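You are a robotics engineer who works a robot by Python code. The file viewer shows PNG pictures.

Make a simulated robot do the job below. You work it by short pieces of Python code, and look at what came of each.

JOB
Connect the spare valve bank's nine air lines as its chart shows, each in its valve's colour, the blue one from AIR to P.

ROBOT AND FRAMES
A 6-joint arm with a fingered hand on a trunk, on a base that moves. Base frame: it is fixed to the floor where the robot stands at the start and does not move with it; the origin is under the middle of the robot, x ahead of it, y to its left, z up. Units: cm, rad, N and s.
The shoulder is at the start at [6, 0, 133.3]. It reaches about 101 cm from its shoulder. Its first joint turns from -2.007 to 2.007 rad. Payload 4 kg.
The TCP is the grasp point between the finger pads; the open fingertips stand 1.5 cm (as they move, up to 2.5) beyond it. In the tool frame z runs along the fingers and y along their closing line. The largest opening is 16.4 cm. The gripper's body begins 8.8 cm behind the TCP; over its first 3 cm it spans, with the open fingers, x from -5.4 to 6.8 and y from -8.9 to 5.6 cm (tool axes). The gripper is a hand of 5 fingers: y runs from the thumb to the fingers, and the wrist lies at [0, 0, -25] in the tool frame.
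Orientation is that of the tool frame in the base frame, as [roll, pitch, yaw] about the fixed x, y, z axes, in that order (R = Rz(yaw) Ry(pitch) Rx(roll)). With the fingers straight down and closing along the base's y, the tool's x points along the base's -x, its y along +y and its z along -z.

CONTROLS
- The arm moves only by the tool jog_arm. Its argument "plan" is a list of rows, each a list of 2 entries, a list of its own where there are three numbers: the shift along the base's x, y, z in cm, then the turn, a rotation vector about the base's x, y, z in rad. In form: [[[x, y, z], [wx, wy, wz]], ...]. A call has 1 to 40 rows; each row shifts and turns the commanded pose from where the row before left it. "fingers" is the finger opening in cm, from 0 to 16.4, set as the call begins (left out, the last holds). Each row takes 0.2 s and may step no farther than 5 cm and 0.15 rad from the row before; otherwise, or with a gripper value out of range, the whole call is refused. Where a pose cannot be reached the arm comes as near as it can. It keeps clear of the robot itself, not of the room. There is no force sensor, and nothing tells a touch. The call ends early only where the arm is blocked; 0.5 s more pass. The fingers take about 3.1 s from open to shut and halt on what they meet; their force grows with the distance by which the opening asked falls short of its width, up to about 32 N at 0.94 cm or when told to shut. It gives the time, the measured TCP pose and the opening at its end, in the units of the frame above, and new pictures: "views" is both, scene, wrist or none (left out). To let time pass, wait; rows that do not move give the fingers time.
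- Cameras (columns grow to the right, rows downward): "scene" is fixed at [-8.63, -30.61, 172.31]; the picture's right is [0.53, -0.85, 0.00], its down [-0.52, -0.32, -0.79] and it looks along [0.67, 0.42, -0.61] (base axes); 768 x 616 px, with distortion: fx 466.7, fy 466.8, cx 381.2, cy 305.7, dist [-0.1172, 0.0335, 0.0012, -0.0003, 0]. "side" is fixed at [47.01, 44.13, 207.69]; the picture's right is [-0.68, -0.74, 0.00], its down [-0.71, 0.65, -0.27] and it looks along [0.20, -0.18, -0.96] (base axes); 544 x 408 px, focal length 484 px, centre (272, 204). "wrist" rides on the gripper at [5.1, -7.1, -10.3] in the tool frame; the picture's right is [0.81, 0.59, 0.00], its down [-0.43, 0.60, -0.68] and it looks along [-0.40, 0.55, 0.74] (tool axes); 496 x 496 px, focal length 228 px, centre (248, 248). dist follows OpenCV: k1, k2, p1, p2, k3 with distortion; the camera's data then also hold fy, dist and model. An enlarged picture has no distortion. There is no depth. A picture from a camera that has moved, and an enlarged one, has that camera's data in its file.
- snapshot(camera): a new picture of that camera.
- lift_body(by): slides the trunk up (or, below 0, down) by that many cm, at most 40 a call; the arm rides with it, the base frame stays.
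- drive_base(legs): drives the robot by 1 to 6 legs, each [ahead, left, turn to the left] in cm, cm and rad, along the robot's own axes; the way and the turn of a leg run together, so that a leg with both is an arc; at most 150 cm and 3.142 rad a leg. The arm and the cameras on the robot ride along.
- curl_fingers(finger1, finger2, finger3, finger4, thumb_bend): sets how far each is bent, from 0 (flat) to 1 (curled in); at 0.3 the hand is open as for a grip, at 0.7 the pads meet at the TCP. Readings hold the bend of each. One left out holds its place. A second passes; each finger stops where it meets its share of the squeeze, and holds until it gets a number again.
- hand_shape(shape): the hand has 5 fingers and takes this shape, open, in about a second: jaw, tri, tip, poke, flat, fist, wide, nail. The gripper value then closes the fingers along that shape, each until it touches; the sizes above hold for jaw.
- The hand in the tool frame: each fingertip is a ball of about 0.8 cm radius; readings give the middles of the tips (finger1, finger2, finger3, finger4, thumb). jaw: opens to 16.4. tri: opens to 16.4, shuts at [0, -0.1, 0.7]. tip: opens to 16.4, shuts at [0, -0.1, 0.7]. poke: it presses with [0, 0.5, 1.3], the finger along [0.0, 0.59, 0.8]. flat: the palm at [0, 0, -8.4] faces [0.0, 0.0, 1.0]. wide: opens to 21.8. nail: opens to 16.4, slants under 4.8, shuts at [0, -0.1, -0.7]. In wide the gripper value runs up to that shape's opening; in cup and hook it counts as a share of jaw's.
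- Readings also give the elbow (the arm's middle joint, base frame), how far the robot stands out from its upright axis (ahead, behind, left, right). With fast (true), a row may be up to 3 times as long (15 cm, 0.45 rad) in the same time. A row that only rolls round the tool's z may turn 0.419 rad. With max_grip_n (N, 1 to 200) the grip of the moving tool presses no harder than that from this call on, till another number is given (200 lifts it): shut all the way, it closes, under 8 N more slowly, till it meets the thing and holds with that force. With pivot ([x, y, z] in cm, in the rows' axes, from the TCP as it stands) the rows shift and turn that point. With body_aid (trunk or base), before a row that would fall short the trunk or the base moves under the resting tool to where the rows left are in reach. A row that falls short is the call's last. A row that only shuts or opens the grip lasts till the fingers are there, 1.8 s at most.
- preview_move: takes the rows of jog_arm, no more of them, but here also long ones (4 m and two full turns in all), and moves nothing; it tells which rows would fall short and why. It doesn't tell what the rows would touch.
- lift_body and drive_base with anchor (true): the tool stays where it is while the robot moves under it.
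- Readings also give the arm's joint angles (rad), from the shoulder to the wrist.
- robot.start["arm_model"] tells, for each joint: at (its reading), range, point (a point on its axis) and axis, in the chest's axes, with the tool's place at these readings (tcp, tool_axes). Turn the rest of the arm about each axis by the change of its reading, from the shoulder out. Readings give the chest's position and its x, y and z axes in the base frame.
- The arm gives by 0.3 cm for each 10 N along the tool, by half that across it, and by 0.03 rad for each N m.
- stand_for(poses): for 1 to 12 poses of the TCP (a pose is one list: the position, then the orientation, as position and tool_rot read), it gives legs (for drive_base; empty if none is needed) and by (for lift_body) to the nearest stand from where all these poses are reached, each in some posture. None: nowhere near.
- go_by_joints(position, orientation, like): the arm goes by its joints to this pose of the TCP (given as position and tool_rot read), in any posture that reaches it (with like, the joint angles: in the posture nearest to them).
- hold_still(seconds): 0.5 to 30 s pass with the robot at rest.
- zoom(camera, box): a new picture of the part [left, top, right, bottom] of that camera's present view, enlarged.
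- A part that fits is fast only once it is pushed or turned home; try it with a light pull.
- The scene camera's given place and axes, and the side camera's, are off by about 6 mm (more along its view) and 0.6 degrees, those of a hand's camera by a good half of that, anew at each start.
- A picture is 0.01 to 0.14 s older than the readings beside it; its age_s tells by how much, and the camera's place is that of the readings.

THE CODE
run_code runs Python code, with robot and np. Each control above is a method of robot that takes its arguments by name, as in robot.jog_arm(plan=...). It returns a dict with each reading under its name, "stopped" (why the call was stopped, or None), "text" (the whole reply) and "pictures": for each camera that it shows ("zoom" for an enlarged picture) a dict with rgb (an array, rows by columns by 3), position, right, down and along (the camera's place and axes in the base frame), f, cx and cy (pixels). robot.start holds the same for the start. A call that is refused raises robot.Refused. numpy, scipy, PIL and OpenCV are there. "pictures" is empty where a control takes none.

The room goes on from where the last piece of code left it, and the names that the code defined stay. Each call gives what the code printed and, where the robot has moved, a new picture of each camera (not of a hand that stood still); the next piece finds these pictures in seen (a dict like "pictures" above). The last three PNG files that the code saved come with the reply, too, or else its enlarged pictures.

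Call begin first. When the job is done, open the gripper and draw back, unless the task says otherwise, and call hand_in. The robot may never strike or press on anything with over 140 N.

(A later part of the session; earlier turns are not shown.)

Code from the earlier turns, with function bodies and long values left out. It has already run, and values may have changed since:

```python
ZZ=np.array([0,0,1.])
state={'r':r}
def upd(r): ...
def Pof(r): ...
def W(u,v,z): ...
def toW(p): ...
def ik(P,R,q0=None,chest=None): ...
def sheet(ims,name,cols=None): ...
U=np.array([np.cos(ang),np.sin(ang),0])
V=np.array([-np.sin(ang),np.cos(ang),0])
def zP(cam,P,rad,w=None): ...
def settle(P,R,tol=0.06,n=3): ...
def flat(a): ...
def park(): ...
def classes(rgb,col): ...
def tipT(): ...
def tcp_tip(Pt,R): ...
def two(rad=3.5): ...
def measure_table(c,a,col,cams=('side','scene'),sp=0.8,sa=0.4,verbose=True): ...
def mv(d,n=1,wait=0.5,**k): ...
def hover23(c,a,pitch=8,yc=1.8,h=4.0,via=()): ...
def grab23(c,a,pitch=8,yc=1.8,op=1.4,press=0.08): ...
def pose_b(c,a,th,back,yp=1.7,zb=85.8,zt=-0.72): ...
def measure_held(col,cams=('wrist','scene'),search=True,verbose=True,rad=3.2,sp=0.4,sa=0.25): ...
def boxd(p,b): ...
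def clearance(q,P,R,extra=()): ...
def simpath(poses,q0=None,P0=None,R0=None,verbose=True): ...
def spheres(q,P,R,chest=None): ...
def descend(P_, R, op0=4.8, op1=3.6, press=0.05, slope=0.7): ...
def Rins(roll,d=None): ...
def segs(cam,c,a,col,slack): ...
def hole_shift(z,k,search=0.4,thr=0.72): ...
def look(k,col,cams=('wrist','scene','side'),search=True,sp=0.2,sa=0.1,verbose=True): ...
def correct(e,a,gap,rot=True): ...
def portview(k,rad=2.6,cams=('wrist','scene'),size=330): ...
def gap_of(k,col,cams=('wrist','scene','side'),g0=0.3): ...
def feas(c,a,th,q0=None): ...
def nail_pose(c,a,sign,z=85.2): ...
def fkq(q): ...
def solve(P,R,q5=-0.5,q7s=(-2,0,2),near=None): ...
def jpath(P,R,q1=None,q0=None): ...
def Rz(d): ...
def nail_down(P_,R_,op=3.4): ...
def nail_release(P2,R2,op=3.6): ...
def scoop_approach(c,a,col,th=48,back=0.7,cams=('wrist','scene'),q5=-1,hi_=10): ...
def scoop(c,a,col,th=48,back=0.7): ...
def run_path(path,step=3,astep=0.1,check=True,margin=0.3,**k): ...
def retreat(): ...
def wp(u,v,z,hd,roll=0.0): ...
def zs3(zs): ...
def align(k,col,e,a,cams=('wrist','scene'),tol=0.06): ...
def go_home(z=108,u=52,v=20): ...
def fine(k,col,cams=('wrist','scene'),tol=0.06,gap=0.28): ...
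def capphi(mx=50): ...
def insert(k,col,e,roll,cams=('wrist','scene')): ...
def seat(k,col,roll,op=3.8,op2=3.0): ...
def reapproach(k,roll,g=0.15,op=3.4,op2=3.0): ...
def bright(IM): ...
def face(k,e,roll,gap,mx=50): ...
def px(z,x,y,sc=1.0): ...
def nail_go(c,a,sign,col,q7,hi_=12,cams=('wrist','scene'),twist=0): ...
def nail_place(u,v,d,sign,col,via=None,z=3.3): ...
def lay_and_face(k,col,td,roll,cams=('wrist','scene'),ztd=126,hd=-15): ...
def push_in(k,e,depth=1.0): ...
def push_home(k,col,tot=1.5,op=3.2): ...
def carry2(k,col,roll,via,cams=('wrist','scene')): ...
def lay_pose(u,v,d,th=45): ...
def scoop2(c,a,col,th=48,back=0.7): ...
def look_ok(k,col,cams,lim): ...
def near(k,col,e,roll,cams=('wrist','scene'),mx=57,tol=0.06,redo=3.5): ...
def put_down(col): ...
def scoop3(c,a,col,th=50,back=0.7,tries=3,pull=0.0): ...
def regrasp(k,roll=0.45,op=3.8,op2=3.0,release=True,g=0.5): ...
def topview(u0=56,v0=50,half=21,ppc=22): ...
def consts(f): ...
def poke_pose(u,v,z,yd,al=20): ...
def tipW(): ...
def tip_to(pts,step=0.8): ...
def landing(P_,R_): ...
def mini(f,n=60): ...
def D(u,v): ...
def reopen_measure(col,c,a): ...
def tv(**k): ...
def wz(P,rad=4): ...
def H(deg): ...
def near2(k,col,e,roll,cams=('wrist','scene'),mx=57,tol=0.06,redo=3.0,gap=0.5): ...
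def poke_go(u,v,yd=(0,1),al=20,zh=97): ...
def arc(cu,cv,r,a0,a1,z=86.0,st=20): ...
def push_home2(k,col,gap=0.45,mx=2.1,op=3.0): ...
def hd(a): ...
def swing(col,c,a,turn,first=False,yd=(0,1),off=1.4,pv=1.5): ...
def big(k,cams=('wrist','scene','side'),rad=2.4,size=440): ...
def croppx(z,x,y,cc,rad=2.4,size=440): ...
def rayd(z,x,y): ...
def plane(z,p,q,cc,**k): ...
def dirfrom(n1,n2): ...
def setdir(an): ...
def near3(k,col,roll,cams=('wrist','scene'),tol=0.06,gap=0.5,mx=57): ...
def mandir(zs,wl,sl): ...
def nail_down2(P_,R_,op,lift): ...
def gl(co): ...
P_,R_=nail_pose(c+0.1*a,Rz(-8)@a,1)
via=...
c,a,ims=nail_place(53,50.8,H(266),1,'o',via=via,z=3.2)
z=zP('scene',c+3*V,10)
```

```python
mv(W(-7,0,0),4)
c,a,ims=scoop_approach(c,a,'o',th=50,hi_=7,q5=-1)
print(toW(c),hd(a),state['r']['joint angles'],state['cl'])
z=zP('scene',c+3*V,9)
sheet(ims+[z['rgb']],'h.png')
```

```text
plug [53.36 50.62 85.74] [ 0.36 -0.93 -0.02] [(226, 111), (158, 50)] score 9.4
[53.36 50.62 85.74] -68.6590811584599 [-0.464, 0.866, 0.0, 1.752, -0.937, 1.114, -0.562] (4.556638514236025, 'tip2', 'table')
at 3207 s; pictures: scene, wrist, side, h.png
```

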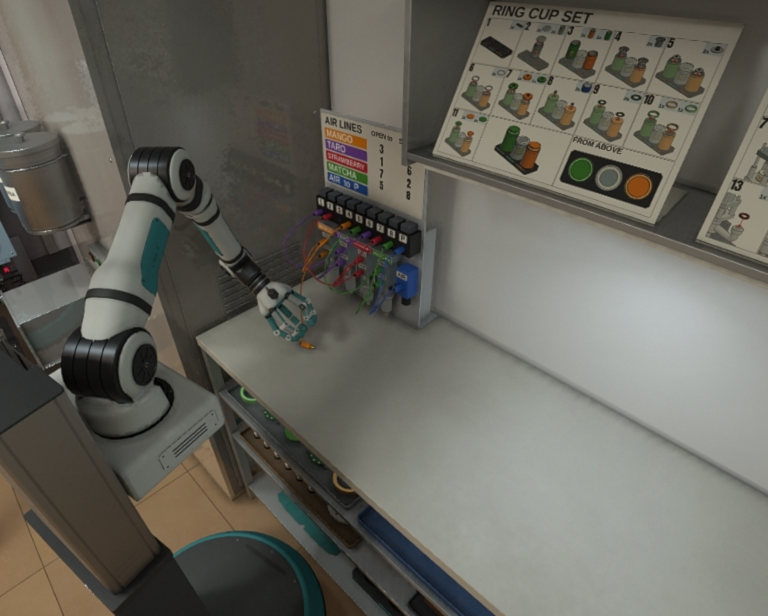

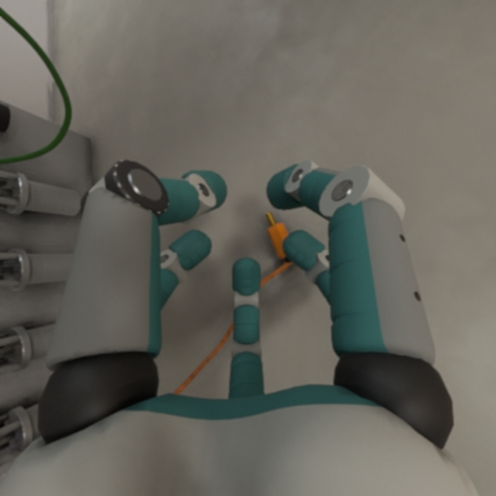

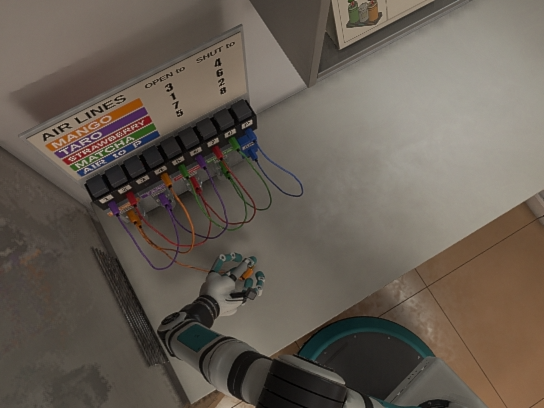

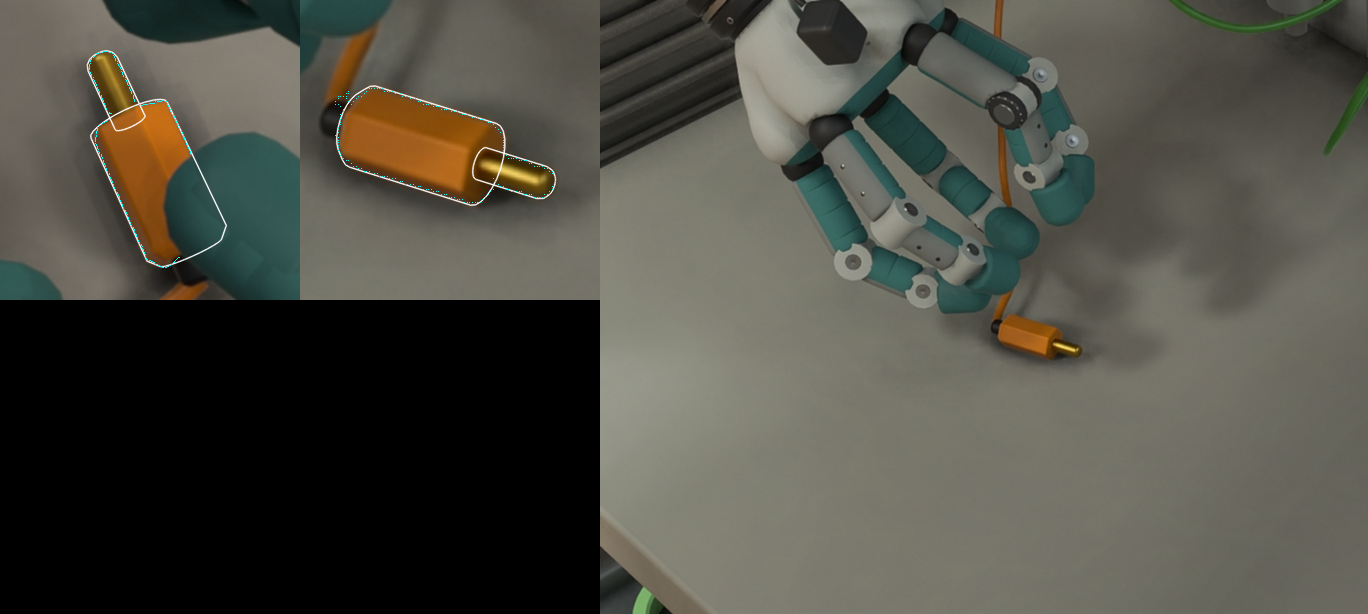

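```python
out=scoop3(c,a,'o',50,back=0.62,pull=0,tries=2)
print(state['r']['joint angles'])
z=zP('scene',Pof(state['r']),6)
sheet(list(out[2])+[z['rgb']],'h.png')
```

```text
down [-0.08  0.1   0.32] [3.21 0.94 1.08 3.22 4.56]
w 1.95 0.01 [0.64, 0.64, 0.64, 0.64, 0.7]
w 0.01 [0.65, 0.64, 0.67, 0.65, 0.7] [[0.75, -0.22, 1.12], [0.75, 0.89, 1.24], [-0.32, 0.65, 1.04], [-0.95, -0.2, 1.24], [0.07, -0.94, 0.92]]
held c [0.43 2.45 3.71] phi 2.5 yaw -30.9 [(0, 0), (156, 44)] score 4.2 | tip W [55.47 48.08 84.73] [ 0.73 -0.44 -0.52]
[-0.466, 0.901, 0.0, 1.751, -0.972, 1.091, -0.524]
at 3221 s; pictures: scene, wrist, side, h.png
```

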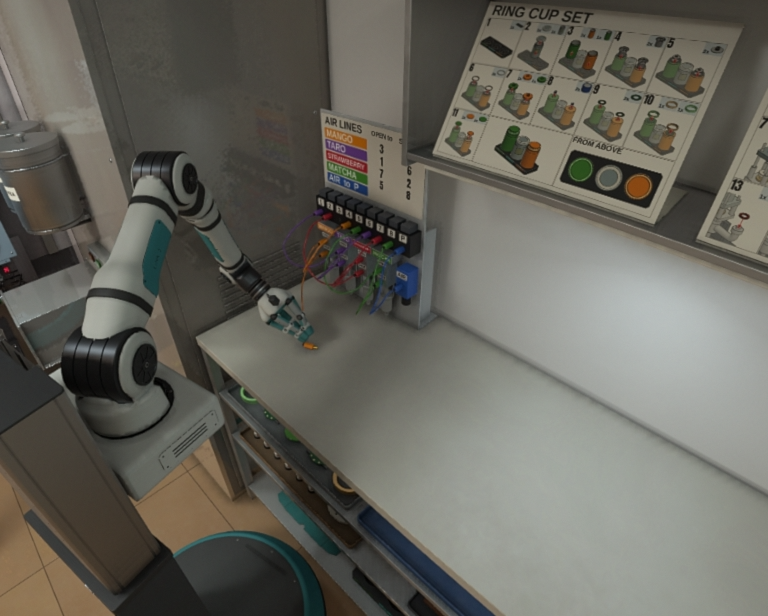

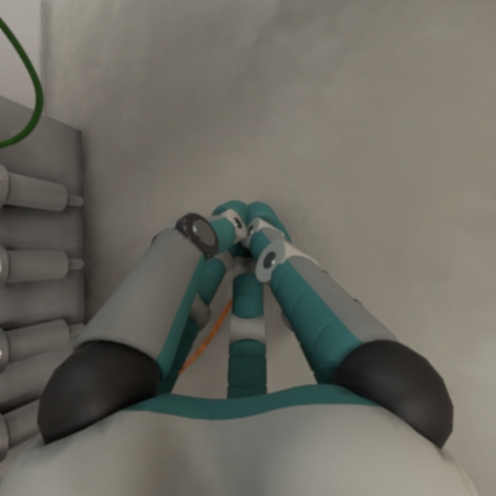

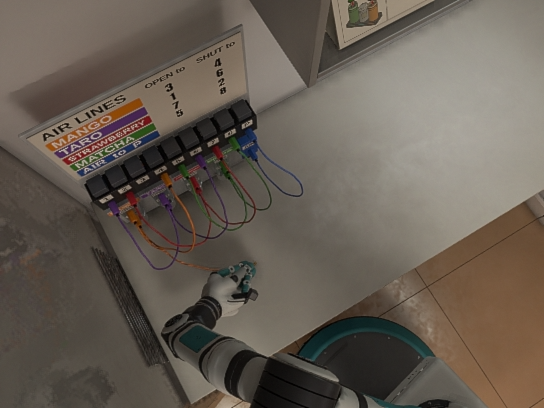

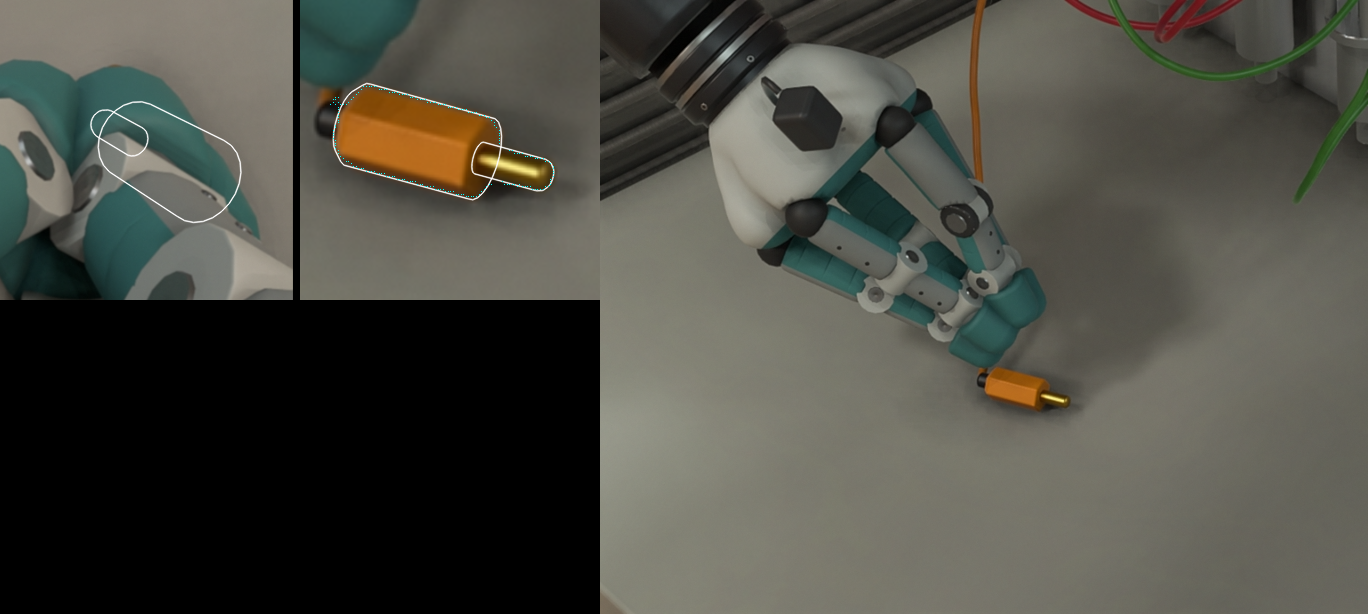

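```python
mv((0,0,2),2,fingers=4.8); upd(robot.hold_still(seconds=1.0))
c,a,ims=measure_table(W(53.8,49.9,85.72),H(-66),'o',cams=('wrist','scene'),sp=0.5,sa=0.2)
c,a,ims=nail_go(c,a,-1,'o',0.2,hi_=9,twist=-10)
P_,R_=nail_pose(c+0.1*a,Rz(-8)@a,-1)
print(hd(a),landing(P_,R_), state['r']['joint angles'],state['cl'])
sheet(list(ims)+[wz(c,5)],'h.png')
```

```text
plug [53.63 49.79 85.75] [ 0.41 -0.91 -0.01] [(253, 105), (160, 55)] score 10.6
plug [53.75 49.6  85.73] [ 0.4  -0.92 -0.01] [(256, 0), (154, 45)] score 8.9
-66.54217512046937 [array([47.3, 59.4, 86.2]), array([55.4, 51.4, 86. ]), array([56.2, 48.7, 86. ]), array([53.3, 37.8, 86.1]), array([51.5, 48.8, 85.9])] [-0.077, 0.667, 0.0, 1.89, -0.002, 0.579, 0.045] (5.190000000000009, 'tip3', 'table')
at 3237 s; pictures: scene, wrist, side, h.png
```

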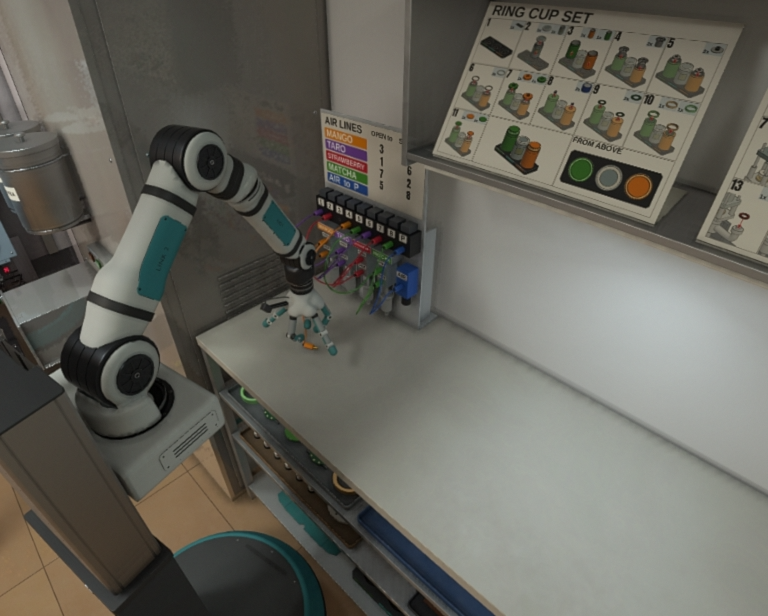

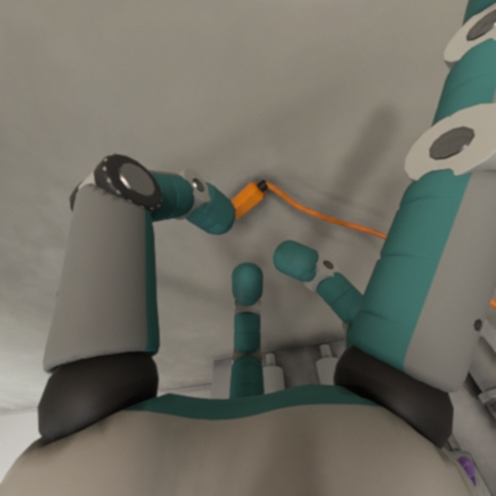

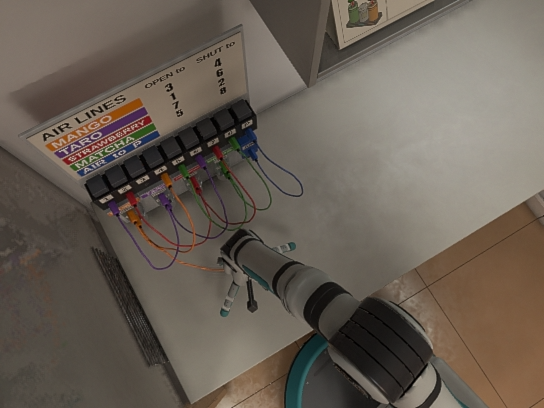

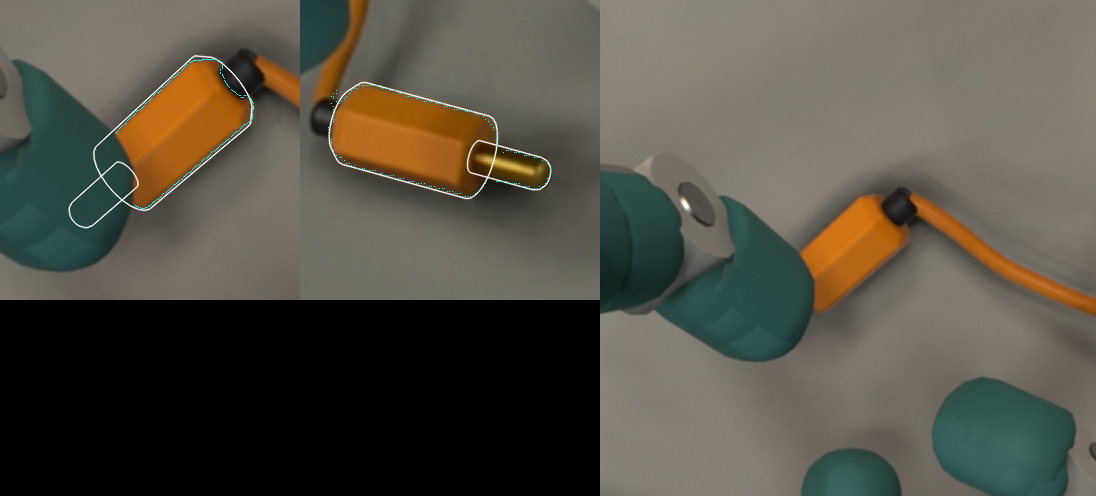

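```python
nail_down2(P_,R_,3.1,[(W(0,0.3,3.0),4)])
im0=wz(Pof(state['r']),5)
run_path([nail_pose(W(54,50,0),H(225),-1,z=89.3)],step=1.2,astep=0.08,margin=-1); upd(robot.hold_still(seconds=0.7))
im1=wz(Pof(state['r']),5); print(state['r']['gripper_width'])
run_path([nail_pose(W(54.5,49.7,0),H(262),-1,z=88.5)],step=1.2,astep=0.08,margin=-1); upd(robot.hold_still(seconds=0.7))
im2=wz(Pof(state['r']),5); print(state['r']['gripper_width'])
sheet([im0,im1,im2],'h.png',3)
```

```text
down [ 0.    0.04 -0.03] [1.18 0.94 1.01 1.25 0.92]
w 1.34 [0.13, 0.73, 0.72, 0.14, 0.61]
w 1.29
1.31
1.31
at 3252 s; pictures: scene, wrist, side, h.png
```

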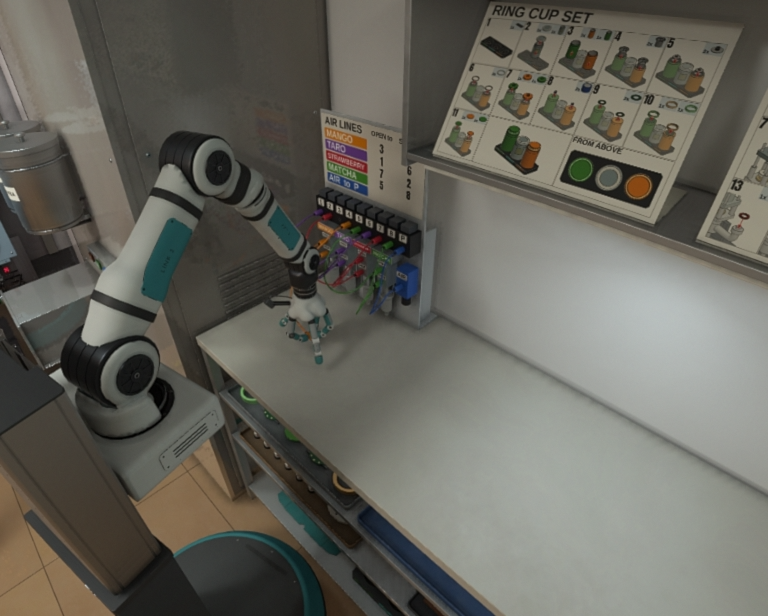

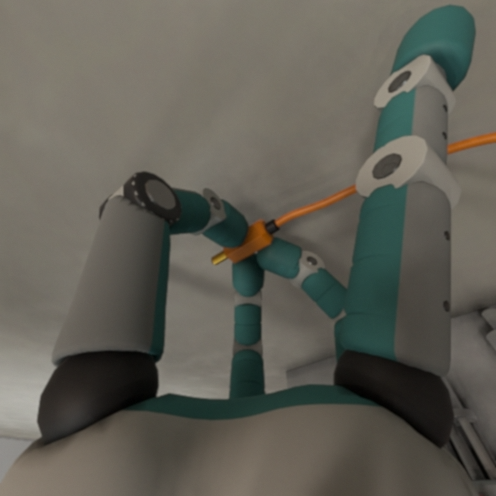

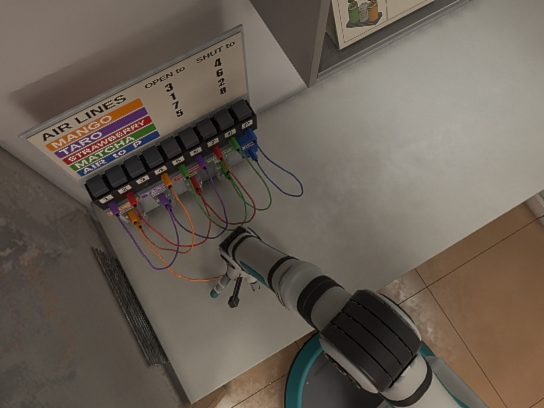

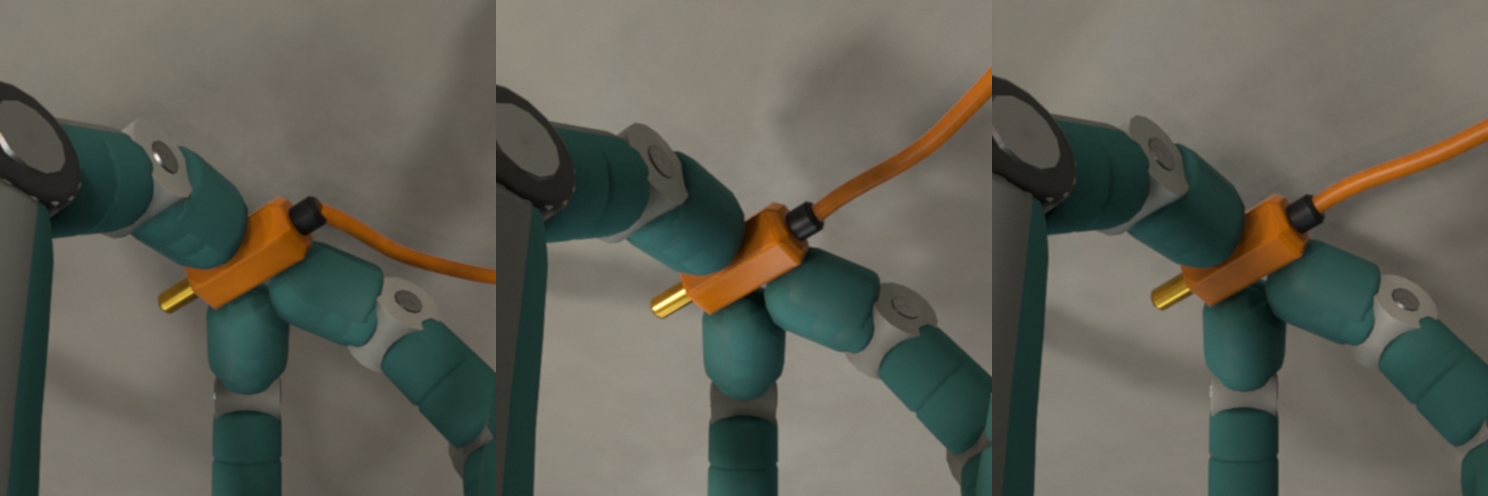

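```python
c,a,ims=nail_place(54.6,49.7,H(269),-1,'o',z=2.5)
print(hd(a))
mv(W(-4,0,0),2)
c,a,ims=scoop_approach(c,a,'o',th=50,hi_=6,q5=-1)
print(toW(c),hd(a),state['r']['joint angles'],state['cl'])
z=zP('scene',c+3*V,9)
sheet(ims+[z['rgb']],'h.png')
```

```text
w 1.31
plug [54.55 50.25 85.72] [-0.4  -0.92 -0.  ] [(124, 33)] score 4.5
-113.30261872835331
Traceback (most recent call last):
  File "code277", line 4, in <module>
    c,a,ims=scoop_approach(c,a,'o',th=50,hi_=6,q5=-1)
            ~~~~~~~~~~~~~~^^^^^^^^^^^^^^^^^^^^^^^^^^^
  File "code79", line 5, in scoop_approach
    run_path(jpath(P_+hi_*ZZ,Rb,q1),step=3,astep=0.12,fingers=4.8,max_grip_n=8)
             ~~~~~^^^^^^^^^^^^^^^^^
  File "code74", line 15, in jpath
    n=int(np.ceil(np.abs(q1-q0).max()/0.25))+1
                         ~~^~~
TypeError: unsupported operand type(s) for -: 'NoneType' and 'float'
at 3265 s; pictures: scene, wrist, side, 5006_zoom.png
```

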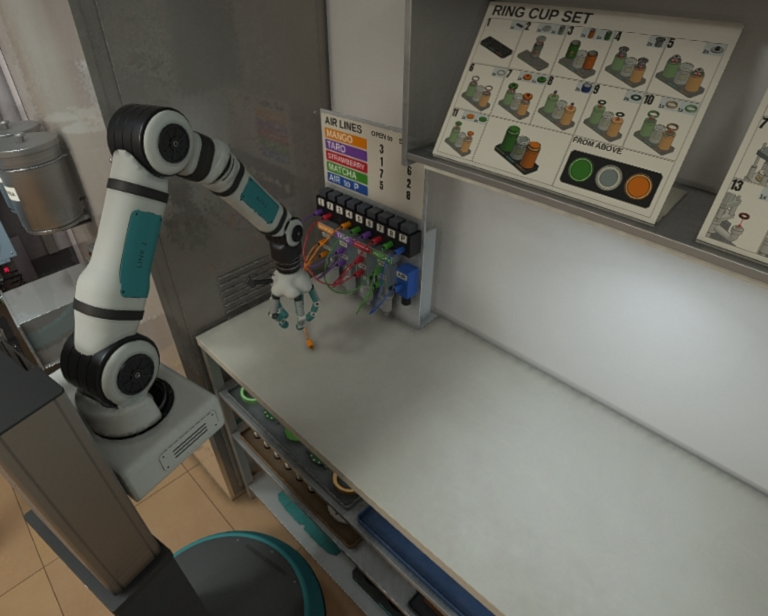

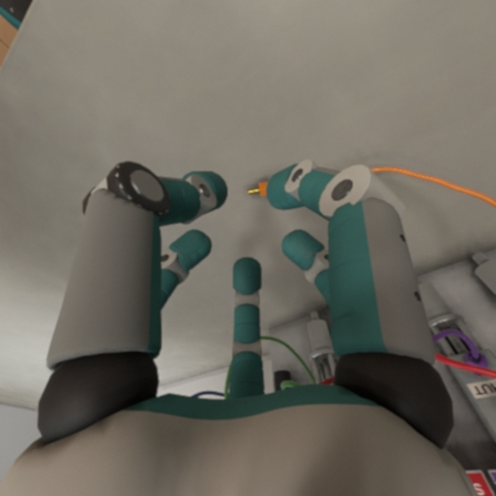

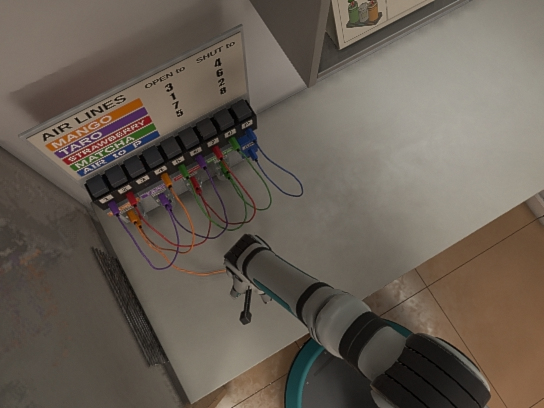

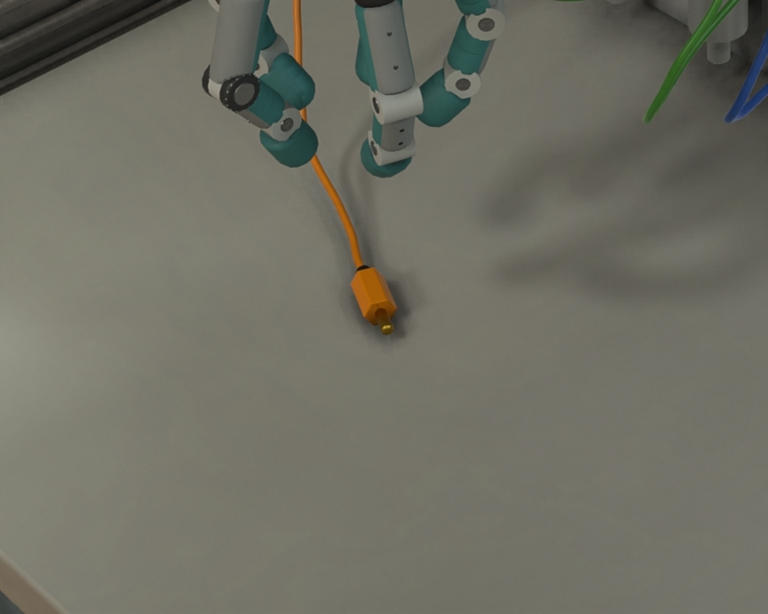

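```python
c,a,ims=measure_table(c,a,'o',cams=('wrist','scene'),sp=0.4,sa=0.15)
c,a,ims=nail_go(c,a,-1,'o',0.7,hi_=9)
P_,R_=nail_pose(c,a,-1)
print(hd(a),landing(P_,R_))
nail_down2(P_,R_,3.1,[(W(0,0,2.6),4)])
im0=wz(Pof(state['r']),5)
run_path([nail_pose(W(54.3,49.6,0),H(305),-1,z=88)],step=1.2,astep=0.06,margin=-1); upd(robot.hold_still(seconds=1.0))
im1=wz(Pof(state['r']),5); print(state['r']['gripper_width'])
run_path([nail_pose(W(54.5,49.3,0),H(276),-1,z=87.5)],step=1.2,astep=0.06,margin=-1); upd(robot.hold_still(seconds=0.7))
im2=wz(Pof(state['r']),5); print(state['r']['gripper_width'])
sheet([im0,im1,im2],'h.png',3)
```

```text
plug [54.64 50.21 85.69] [-0.39 -0.92 -0.02] [(104, 128), (128, 32)] score 6.3
plug [54.57 50.19 85.72] [-0.4  -0.92 -0.01] [(272, 0), (64, 33)] score 4.2
-113.76198459798827 [array([55.8, 61.4, 85.9]), array([57.1, 50.7, 85.9]), array([55.9, 47.9, 86. ]), array([46.8, 41.4, 86.1]), array([52.4, 51.1, 86. ])]
down [-0.06  0.13 -0.11] [0.76 0.94 0.8  0.78 0.86]
w 1.52 [0.13, 0.73, 0.73, 0.13, 0.6]
w 1.45
1.44
1.48
at 3290 s; pictures: scene, wrist, side, h.png
```

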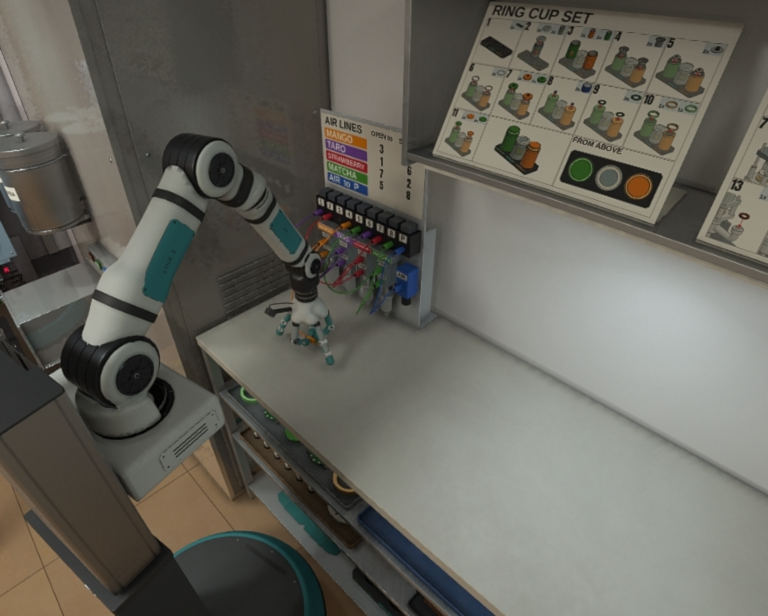

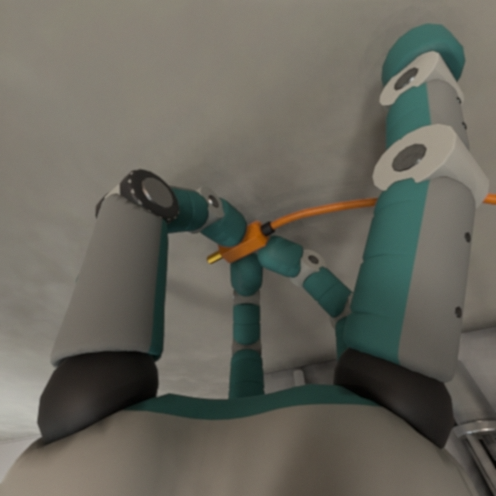

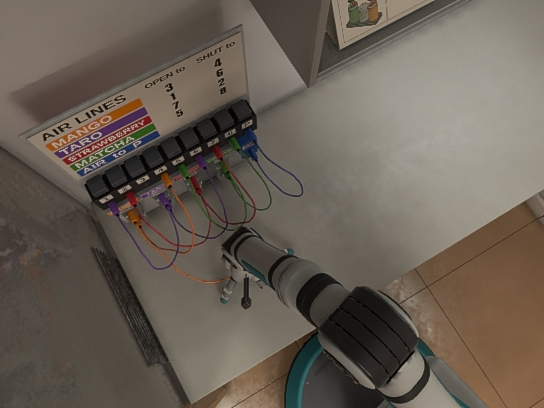

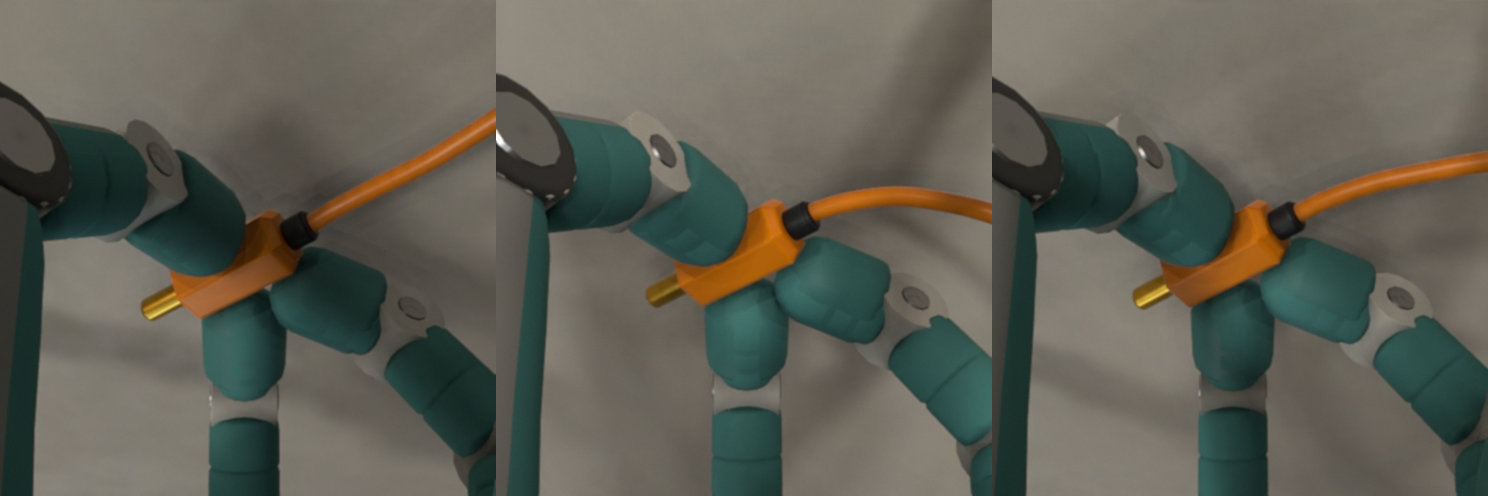

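```python
c,a,ims=nail_place(54.5,49.3,H(277),-1,'o',z=2.0)
mv(W(-4,0,0),2)
c,a,ims=measure_table(c,a,'o',cams=('wrist','scene'),sp=0.4,sa=0.15)
print(hd(a),feas(c,a,50))
for dz in (0,4.5):
    Pb,Rb=pose_b(c,flat(a),50,0.7,zb=85.9,zt=0.7); q=solve(Pb+dz*ZZ,Rb,q5=-1); print(q, None if q is None else clearance(q,Pb+dz*ZZ,Rb))
z=zP('scene',c+3*V,9)
sheet(ims+[z['rgb']],'h.png')
```

```text
w 1.48
plug [54.31 49.39 85.72] [-0.41 -0.91 -0.  ] [(125, 34)] score 4.7
plug [54.39 49.29 85.69] [-0.41 -0.91 -0.01] [(182, 129), (128, 31)] score 7.8
-114.32541508793449 (None, array([ 62.34,  66.87, 103.72]))
None None
None None
at 3303 s; pictures: scene, wrist, side, h.png
```

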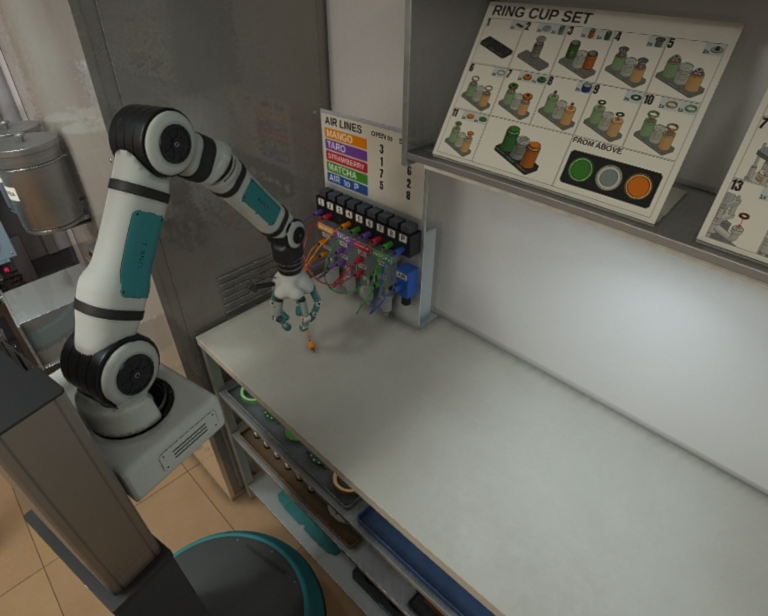

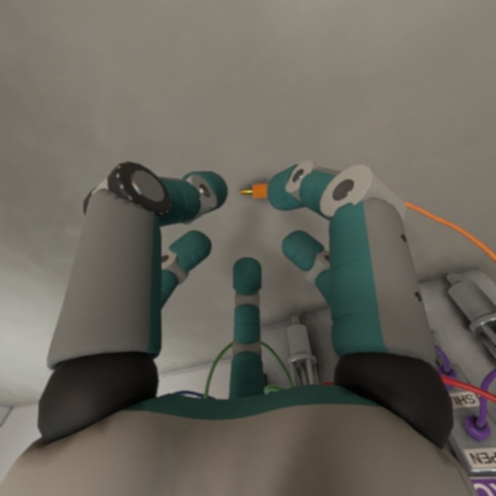

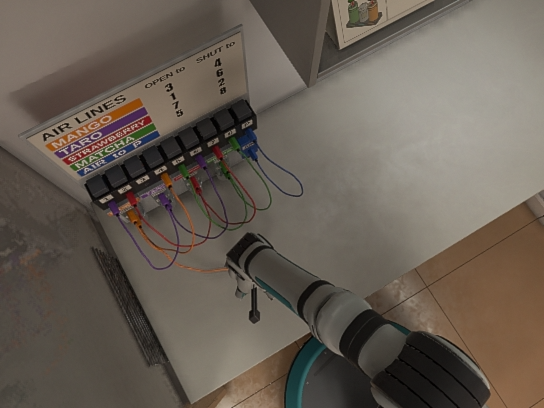

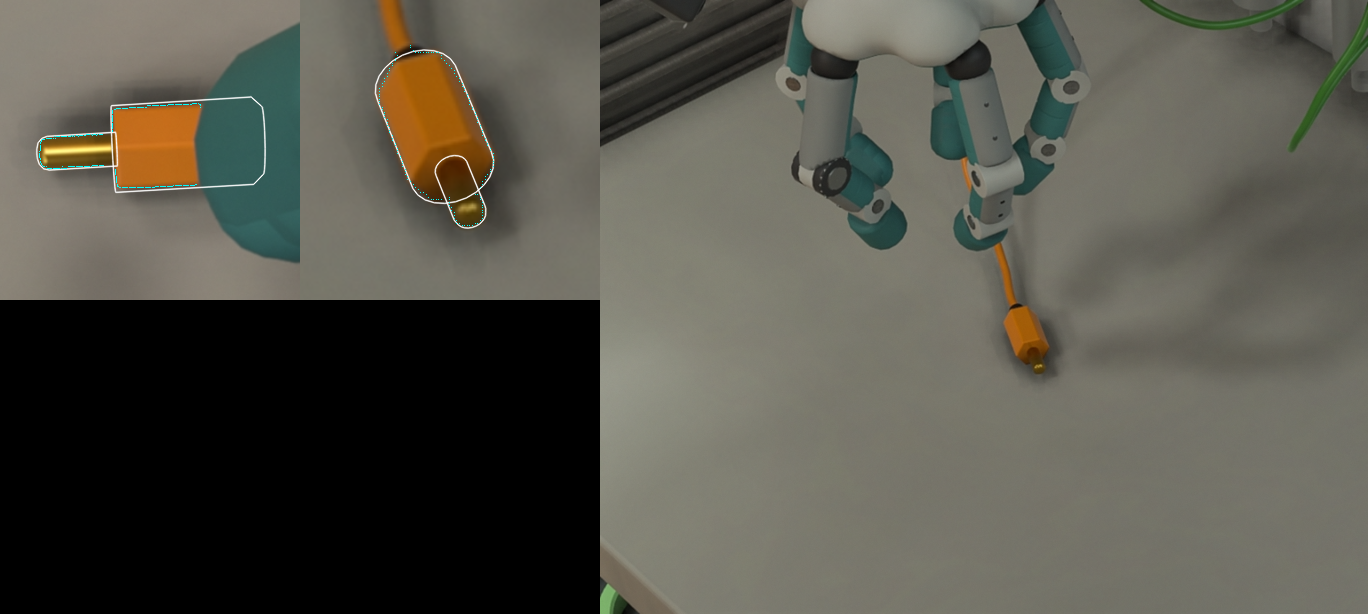

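```python
mini(ik,120); mini(simpath,60)
ch0=np.array(state['r']['chest position']); print(ch0)
for chz in (121.5,128,134,140):
    ch=np.r_[ch0[:2],chz]; row=[]
    for hh in (-100,-105,-110,-114):
        Pb,Rb=pose_b(c,H(hh),50,0.7,zb=85.9,zt=0.7)
        rr=[]
        for dz in (0,4.5):
            res_=ik(Pb+dz*ZZ,Rb,q0=np.array([-0.3,1.2,0,1.3,-0.6,1.3,-0.45]),chest=ch)
            rr.append('%.2f/%.2f/%.2f'%(res_[0][5],res_[0][3],res_[1]))
        row.append((hh,rr))
    print(chz,row)
```

```text
ik state 'r' =r np array + NULL|self q0 r 'joint angles' q0 float () =q0 np array + NULL|self chest r 'chest position' chest float () =ch r 'chest axes' =cax P R cax ch <code object f at 0x7fbc166e2a30, file "code9", line 7> =f least_squares + NULL f np clip + NULL|self q0 idx lo idx 0.001 + hi idx 0.001 - () lo idx hi idx ('bounds',) () =so np zeros + NULL|self 7 () =q, so x q idx = q float + NULL np linalg norm + NULL|self so fun () ()
simpath state 'r' =r np array + NULL|self q0 r 'joint angles' q0 float () =q, P0 Pof + NULL r () P0 =P, R0 Rof + NULL r () R0 =R 0 =worst 0 =mj 9 =mn6 (99, '', '') =cl poses =P1, R1 rows_to + NULL P, R P1, R1 2.5 0.08 () =dp =rv P, dp + =P Rot
[  6.77  33.47 121.55]
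121.5 [(-100, ['1.39/1.33/0.00', '1.41/1.40/0.28']), (-105, ['1.41/1.30/0.56', '1.41/1.39/1.33']), (-110, ['1.41/1.30/1.52', '1.41/1.39/2.31']), (-114, ['1.41/1.30/2.24', '1.41/1.38/3.04'])]
128 [(-100, ['1.35/1.22/0.00', '1.38/1.30/0.00']), (-105, ['1.41/1.16/0.00', '1.41/1.26/0.29']), (-110, ['1.41/1.15/0.81', '1.41/1.25/1.24']), (-114, ['1.41/1.15/1.51', '1.41/1.25/1.96'])]
134 [(-100, ['1.34/1.08/0.00', '1.35/1.19/0.00']), (-105, ['1.40/1.01/0.00', '1.40/1.13/0.00']), (-110, ['1.41/0.99/0.62', '1.41/1.11/0.72']), (-114, ['1.41/0.99/1.31', '1.41/1.11/1.41'])]
140 [(-100, ['1.35/0.88/0.00', '1.34/1.04/0.00']), (-105, ['1.41/0.80/0.06', '1.40/0.96/0.00']), (-110, ['1.41/0.81/0.95', '1.41/0.95/0.66']), (-114, ['1.41/0.81/1.62', '1.41/0.95/1.34'])]
at 3303 s; pictures: none, as the robot has not moved
```

```python
upd(robot.lift_body(by=9.5)); print(state['r']['chest position'],state['r']['stopped'])
def hover_off(c,a,hh,th=48,back=0.62):
    a2=H(hh); c2=c-back*flat(a)+back*a2
    Pb,Rb=pose_b(c2,a2,th,0.7,zb=85.9,zt=0.7)
    q1=solve(Pb+6*ZZ-3*U,Rb,q5=-1); print(q1)
    run_path(jpath(Pb+6*ZZ-3*U,Rb,q1),step=3,astep=0.12,fingers=4.8,max_grip_n=8)
    run_path([(Pb+4.5*ZZ,Rb)],step=1.5); settle(Pb+4.5*ZZ,Rb,n=1)
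    return measure_table(c,a,'o',cams=('wrist','scene'),sp=0.3,sa=0.1)
c,a,ims=hover_off(c,a,-106)
print(hd(a),state['r']['joint angles'],state['cl'])
z=zP('scene',c+6*V+5*ZZ,14)
sheet(ims+[z['rgb']],'h.png')
```

```text
[6.76, 33.54, 130.68] None
[-0.34  1.16  0.    1.36 -0.54  1.34 -0.41]
plug [54.44 49.48 85.72] [-0.42 -0.91  0.  ] [(224, 109), (136, 40)] score 8.0
-114.57001736628645 [-0.319, 1.248, 0.0, 1.223, -0.553, 1.374, -0.445] (4.4066548857324905, 'tip1', 'table')
at 3310 s; pictures: scene, wrist, side, h.png
```

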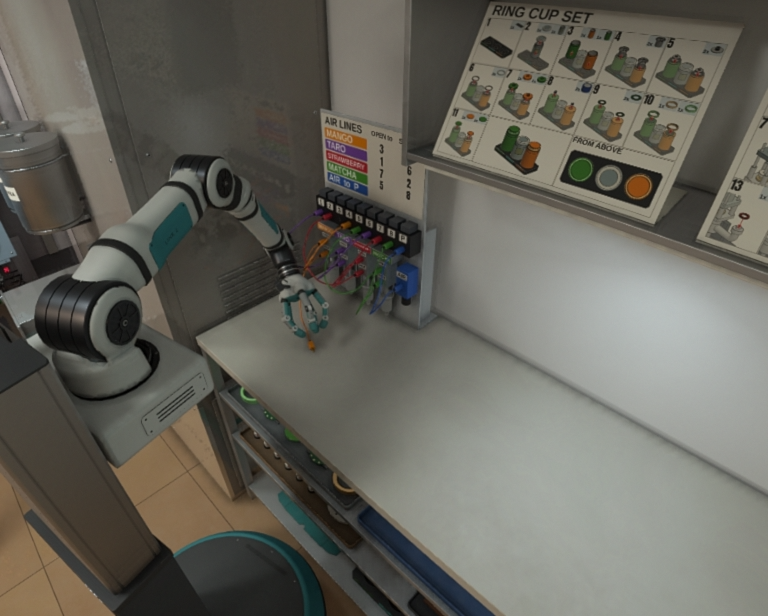

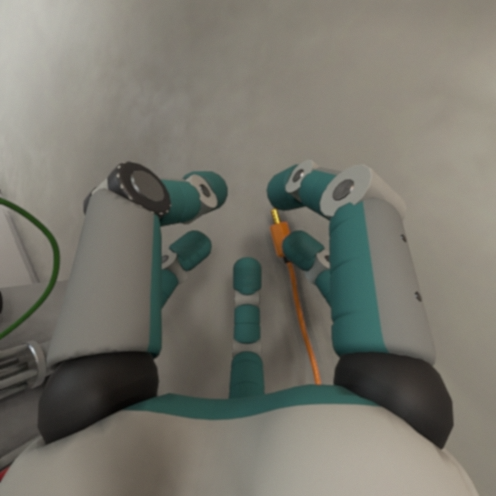

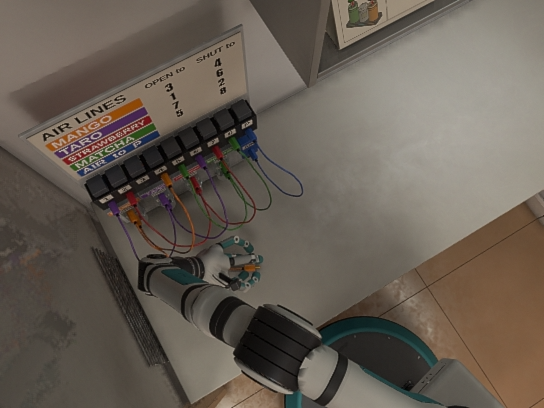

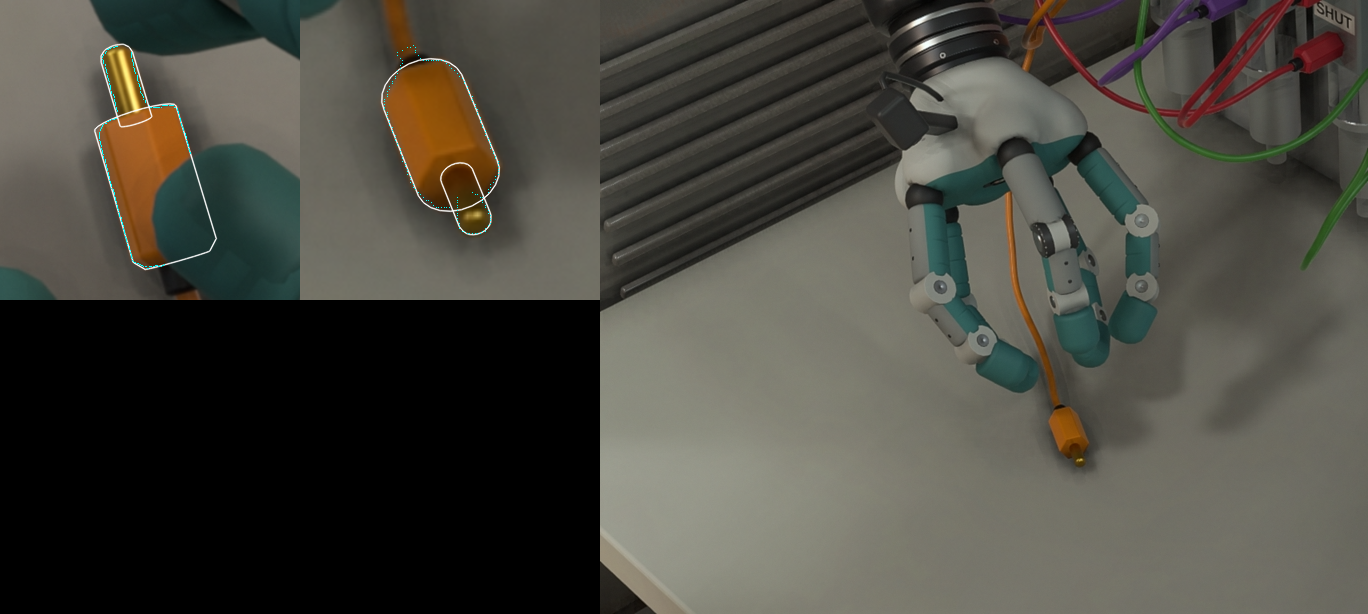

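```python
a2=H(-106); c2=c-0.62*flat(a)+0.62*a2
out=scoop3(c2,a2,'o',48,back=0.62,pull=0,tries=1)
print(state['r']['joint angles'])
z=zP('scene',Pof(state['r']),6)
sheet(list(out[2])+[z['rgb']],'h.png')
```

```text
down [0.06 0.1  0.25] [3.01 0.97 1.03 3.12 4.39]
w 1.91 0.01 [0.68, 0.65, 0.66, 0.68, 0.7]
w 0.01 [0.67, 0.65, 0.65, 0.68, 0.7] [[0.7, -0.12, 1.03], [1.08, 0.89, 1.03], [-1.07, 0.85, 1.13], [-0.86, -0.22, 0.88], [-0.04, -0.9, 0.87]]
held c [0.06 0.56 2.32] phi 41.2 yaw 1.7 [(0, 70), (98, 33)] score 3.4 | tip W [53.22 45.65 88.22] [-0.31 -0.95 -0.02]
[-0.319, 1.295, 0.0, 1.185, -0.546, 1.372, -0.445]
at 3321 s; pictures: scene, wrist, side, h.png
```

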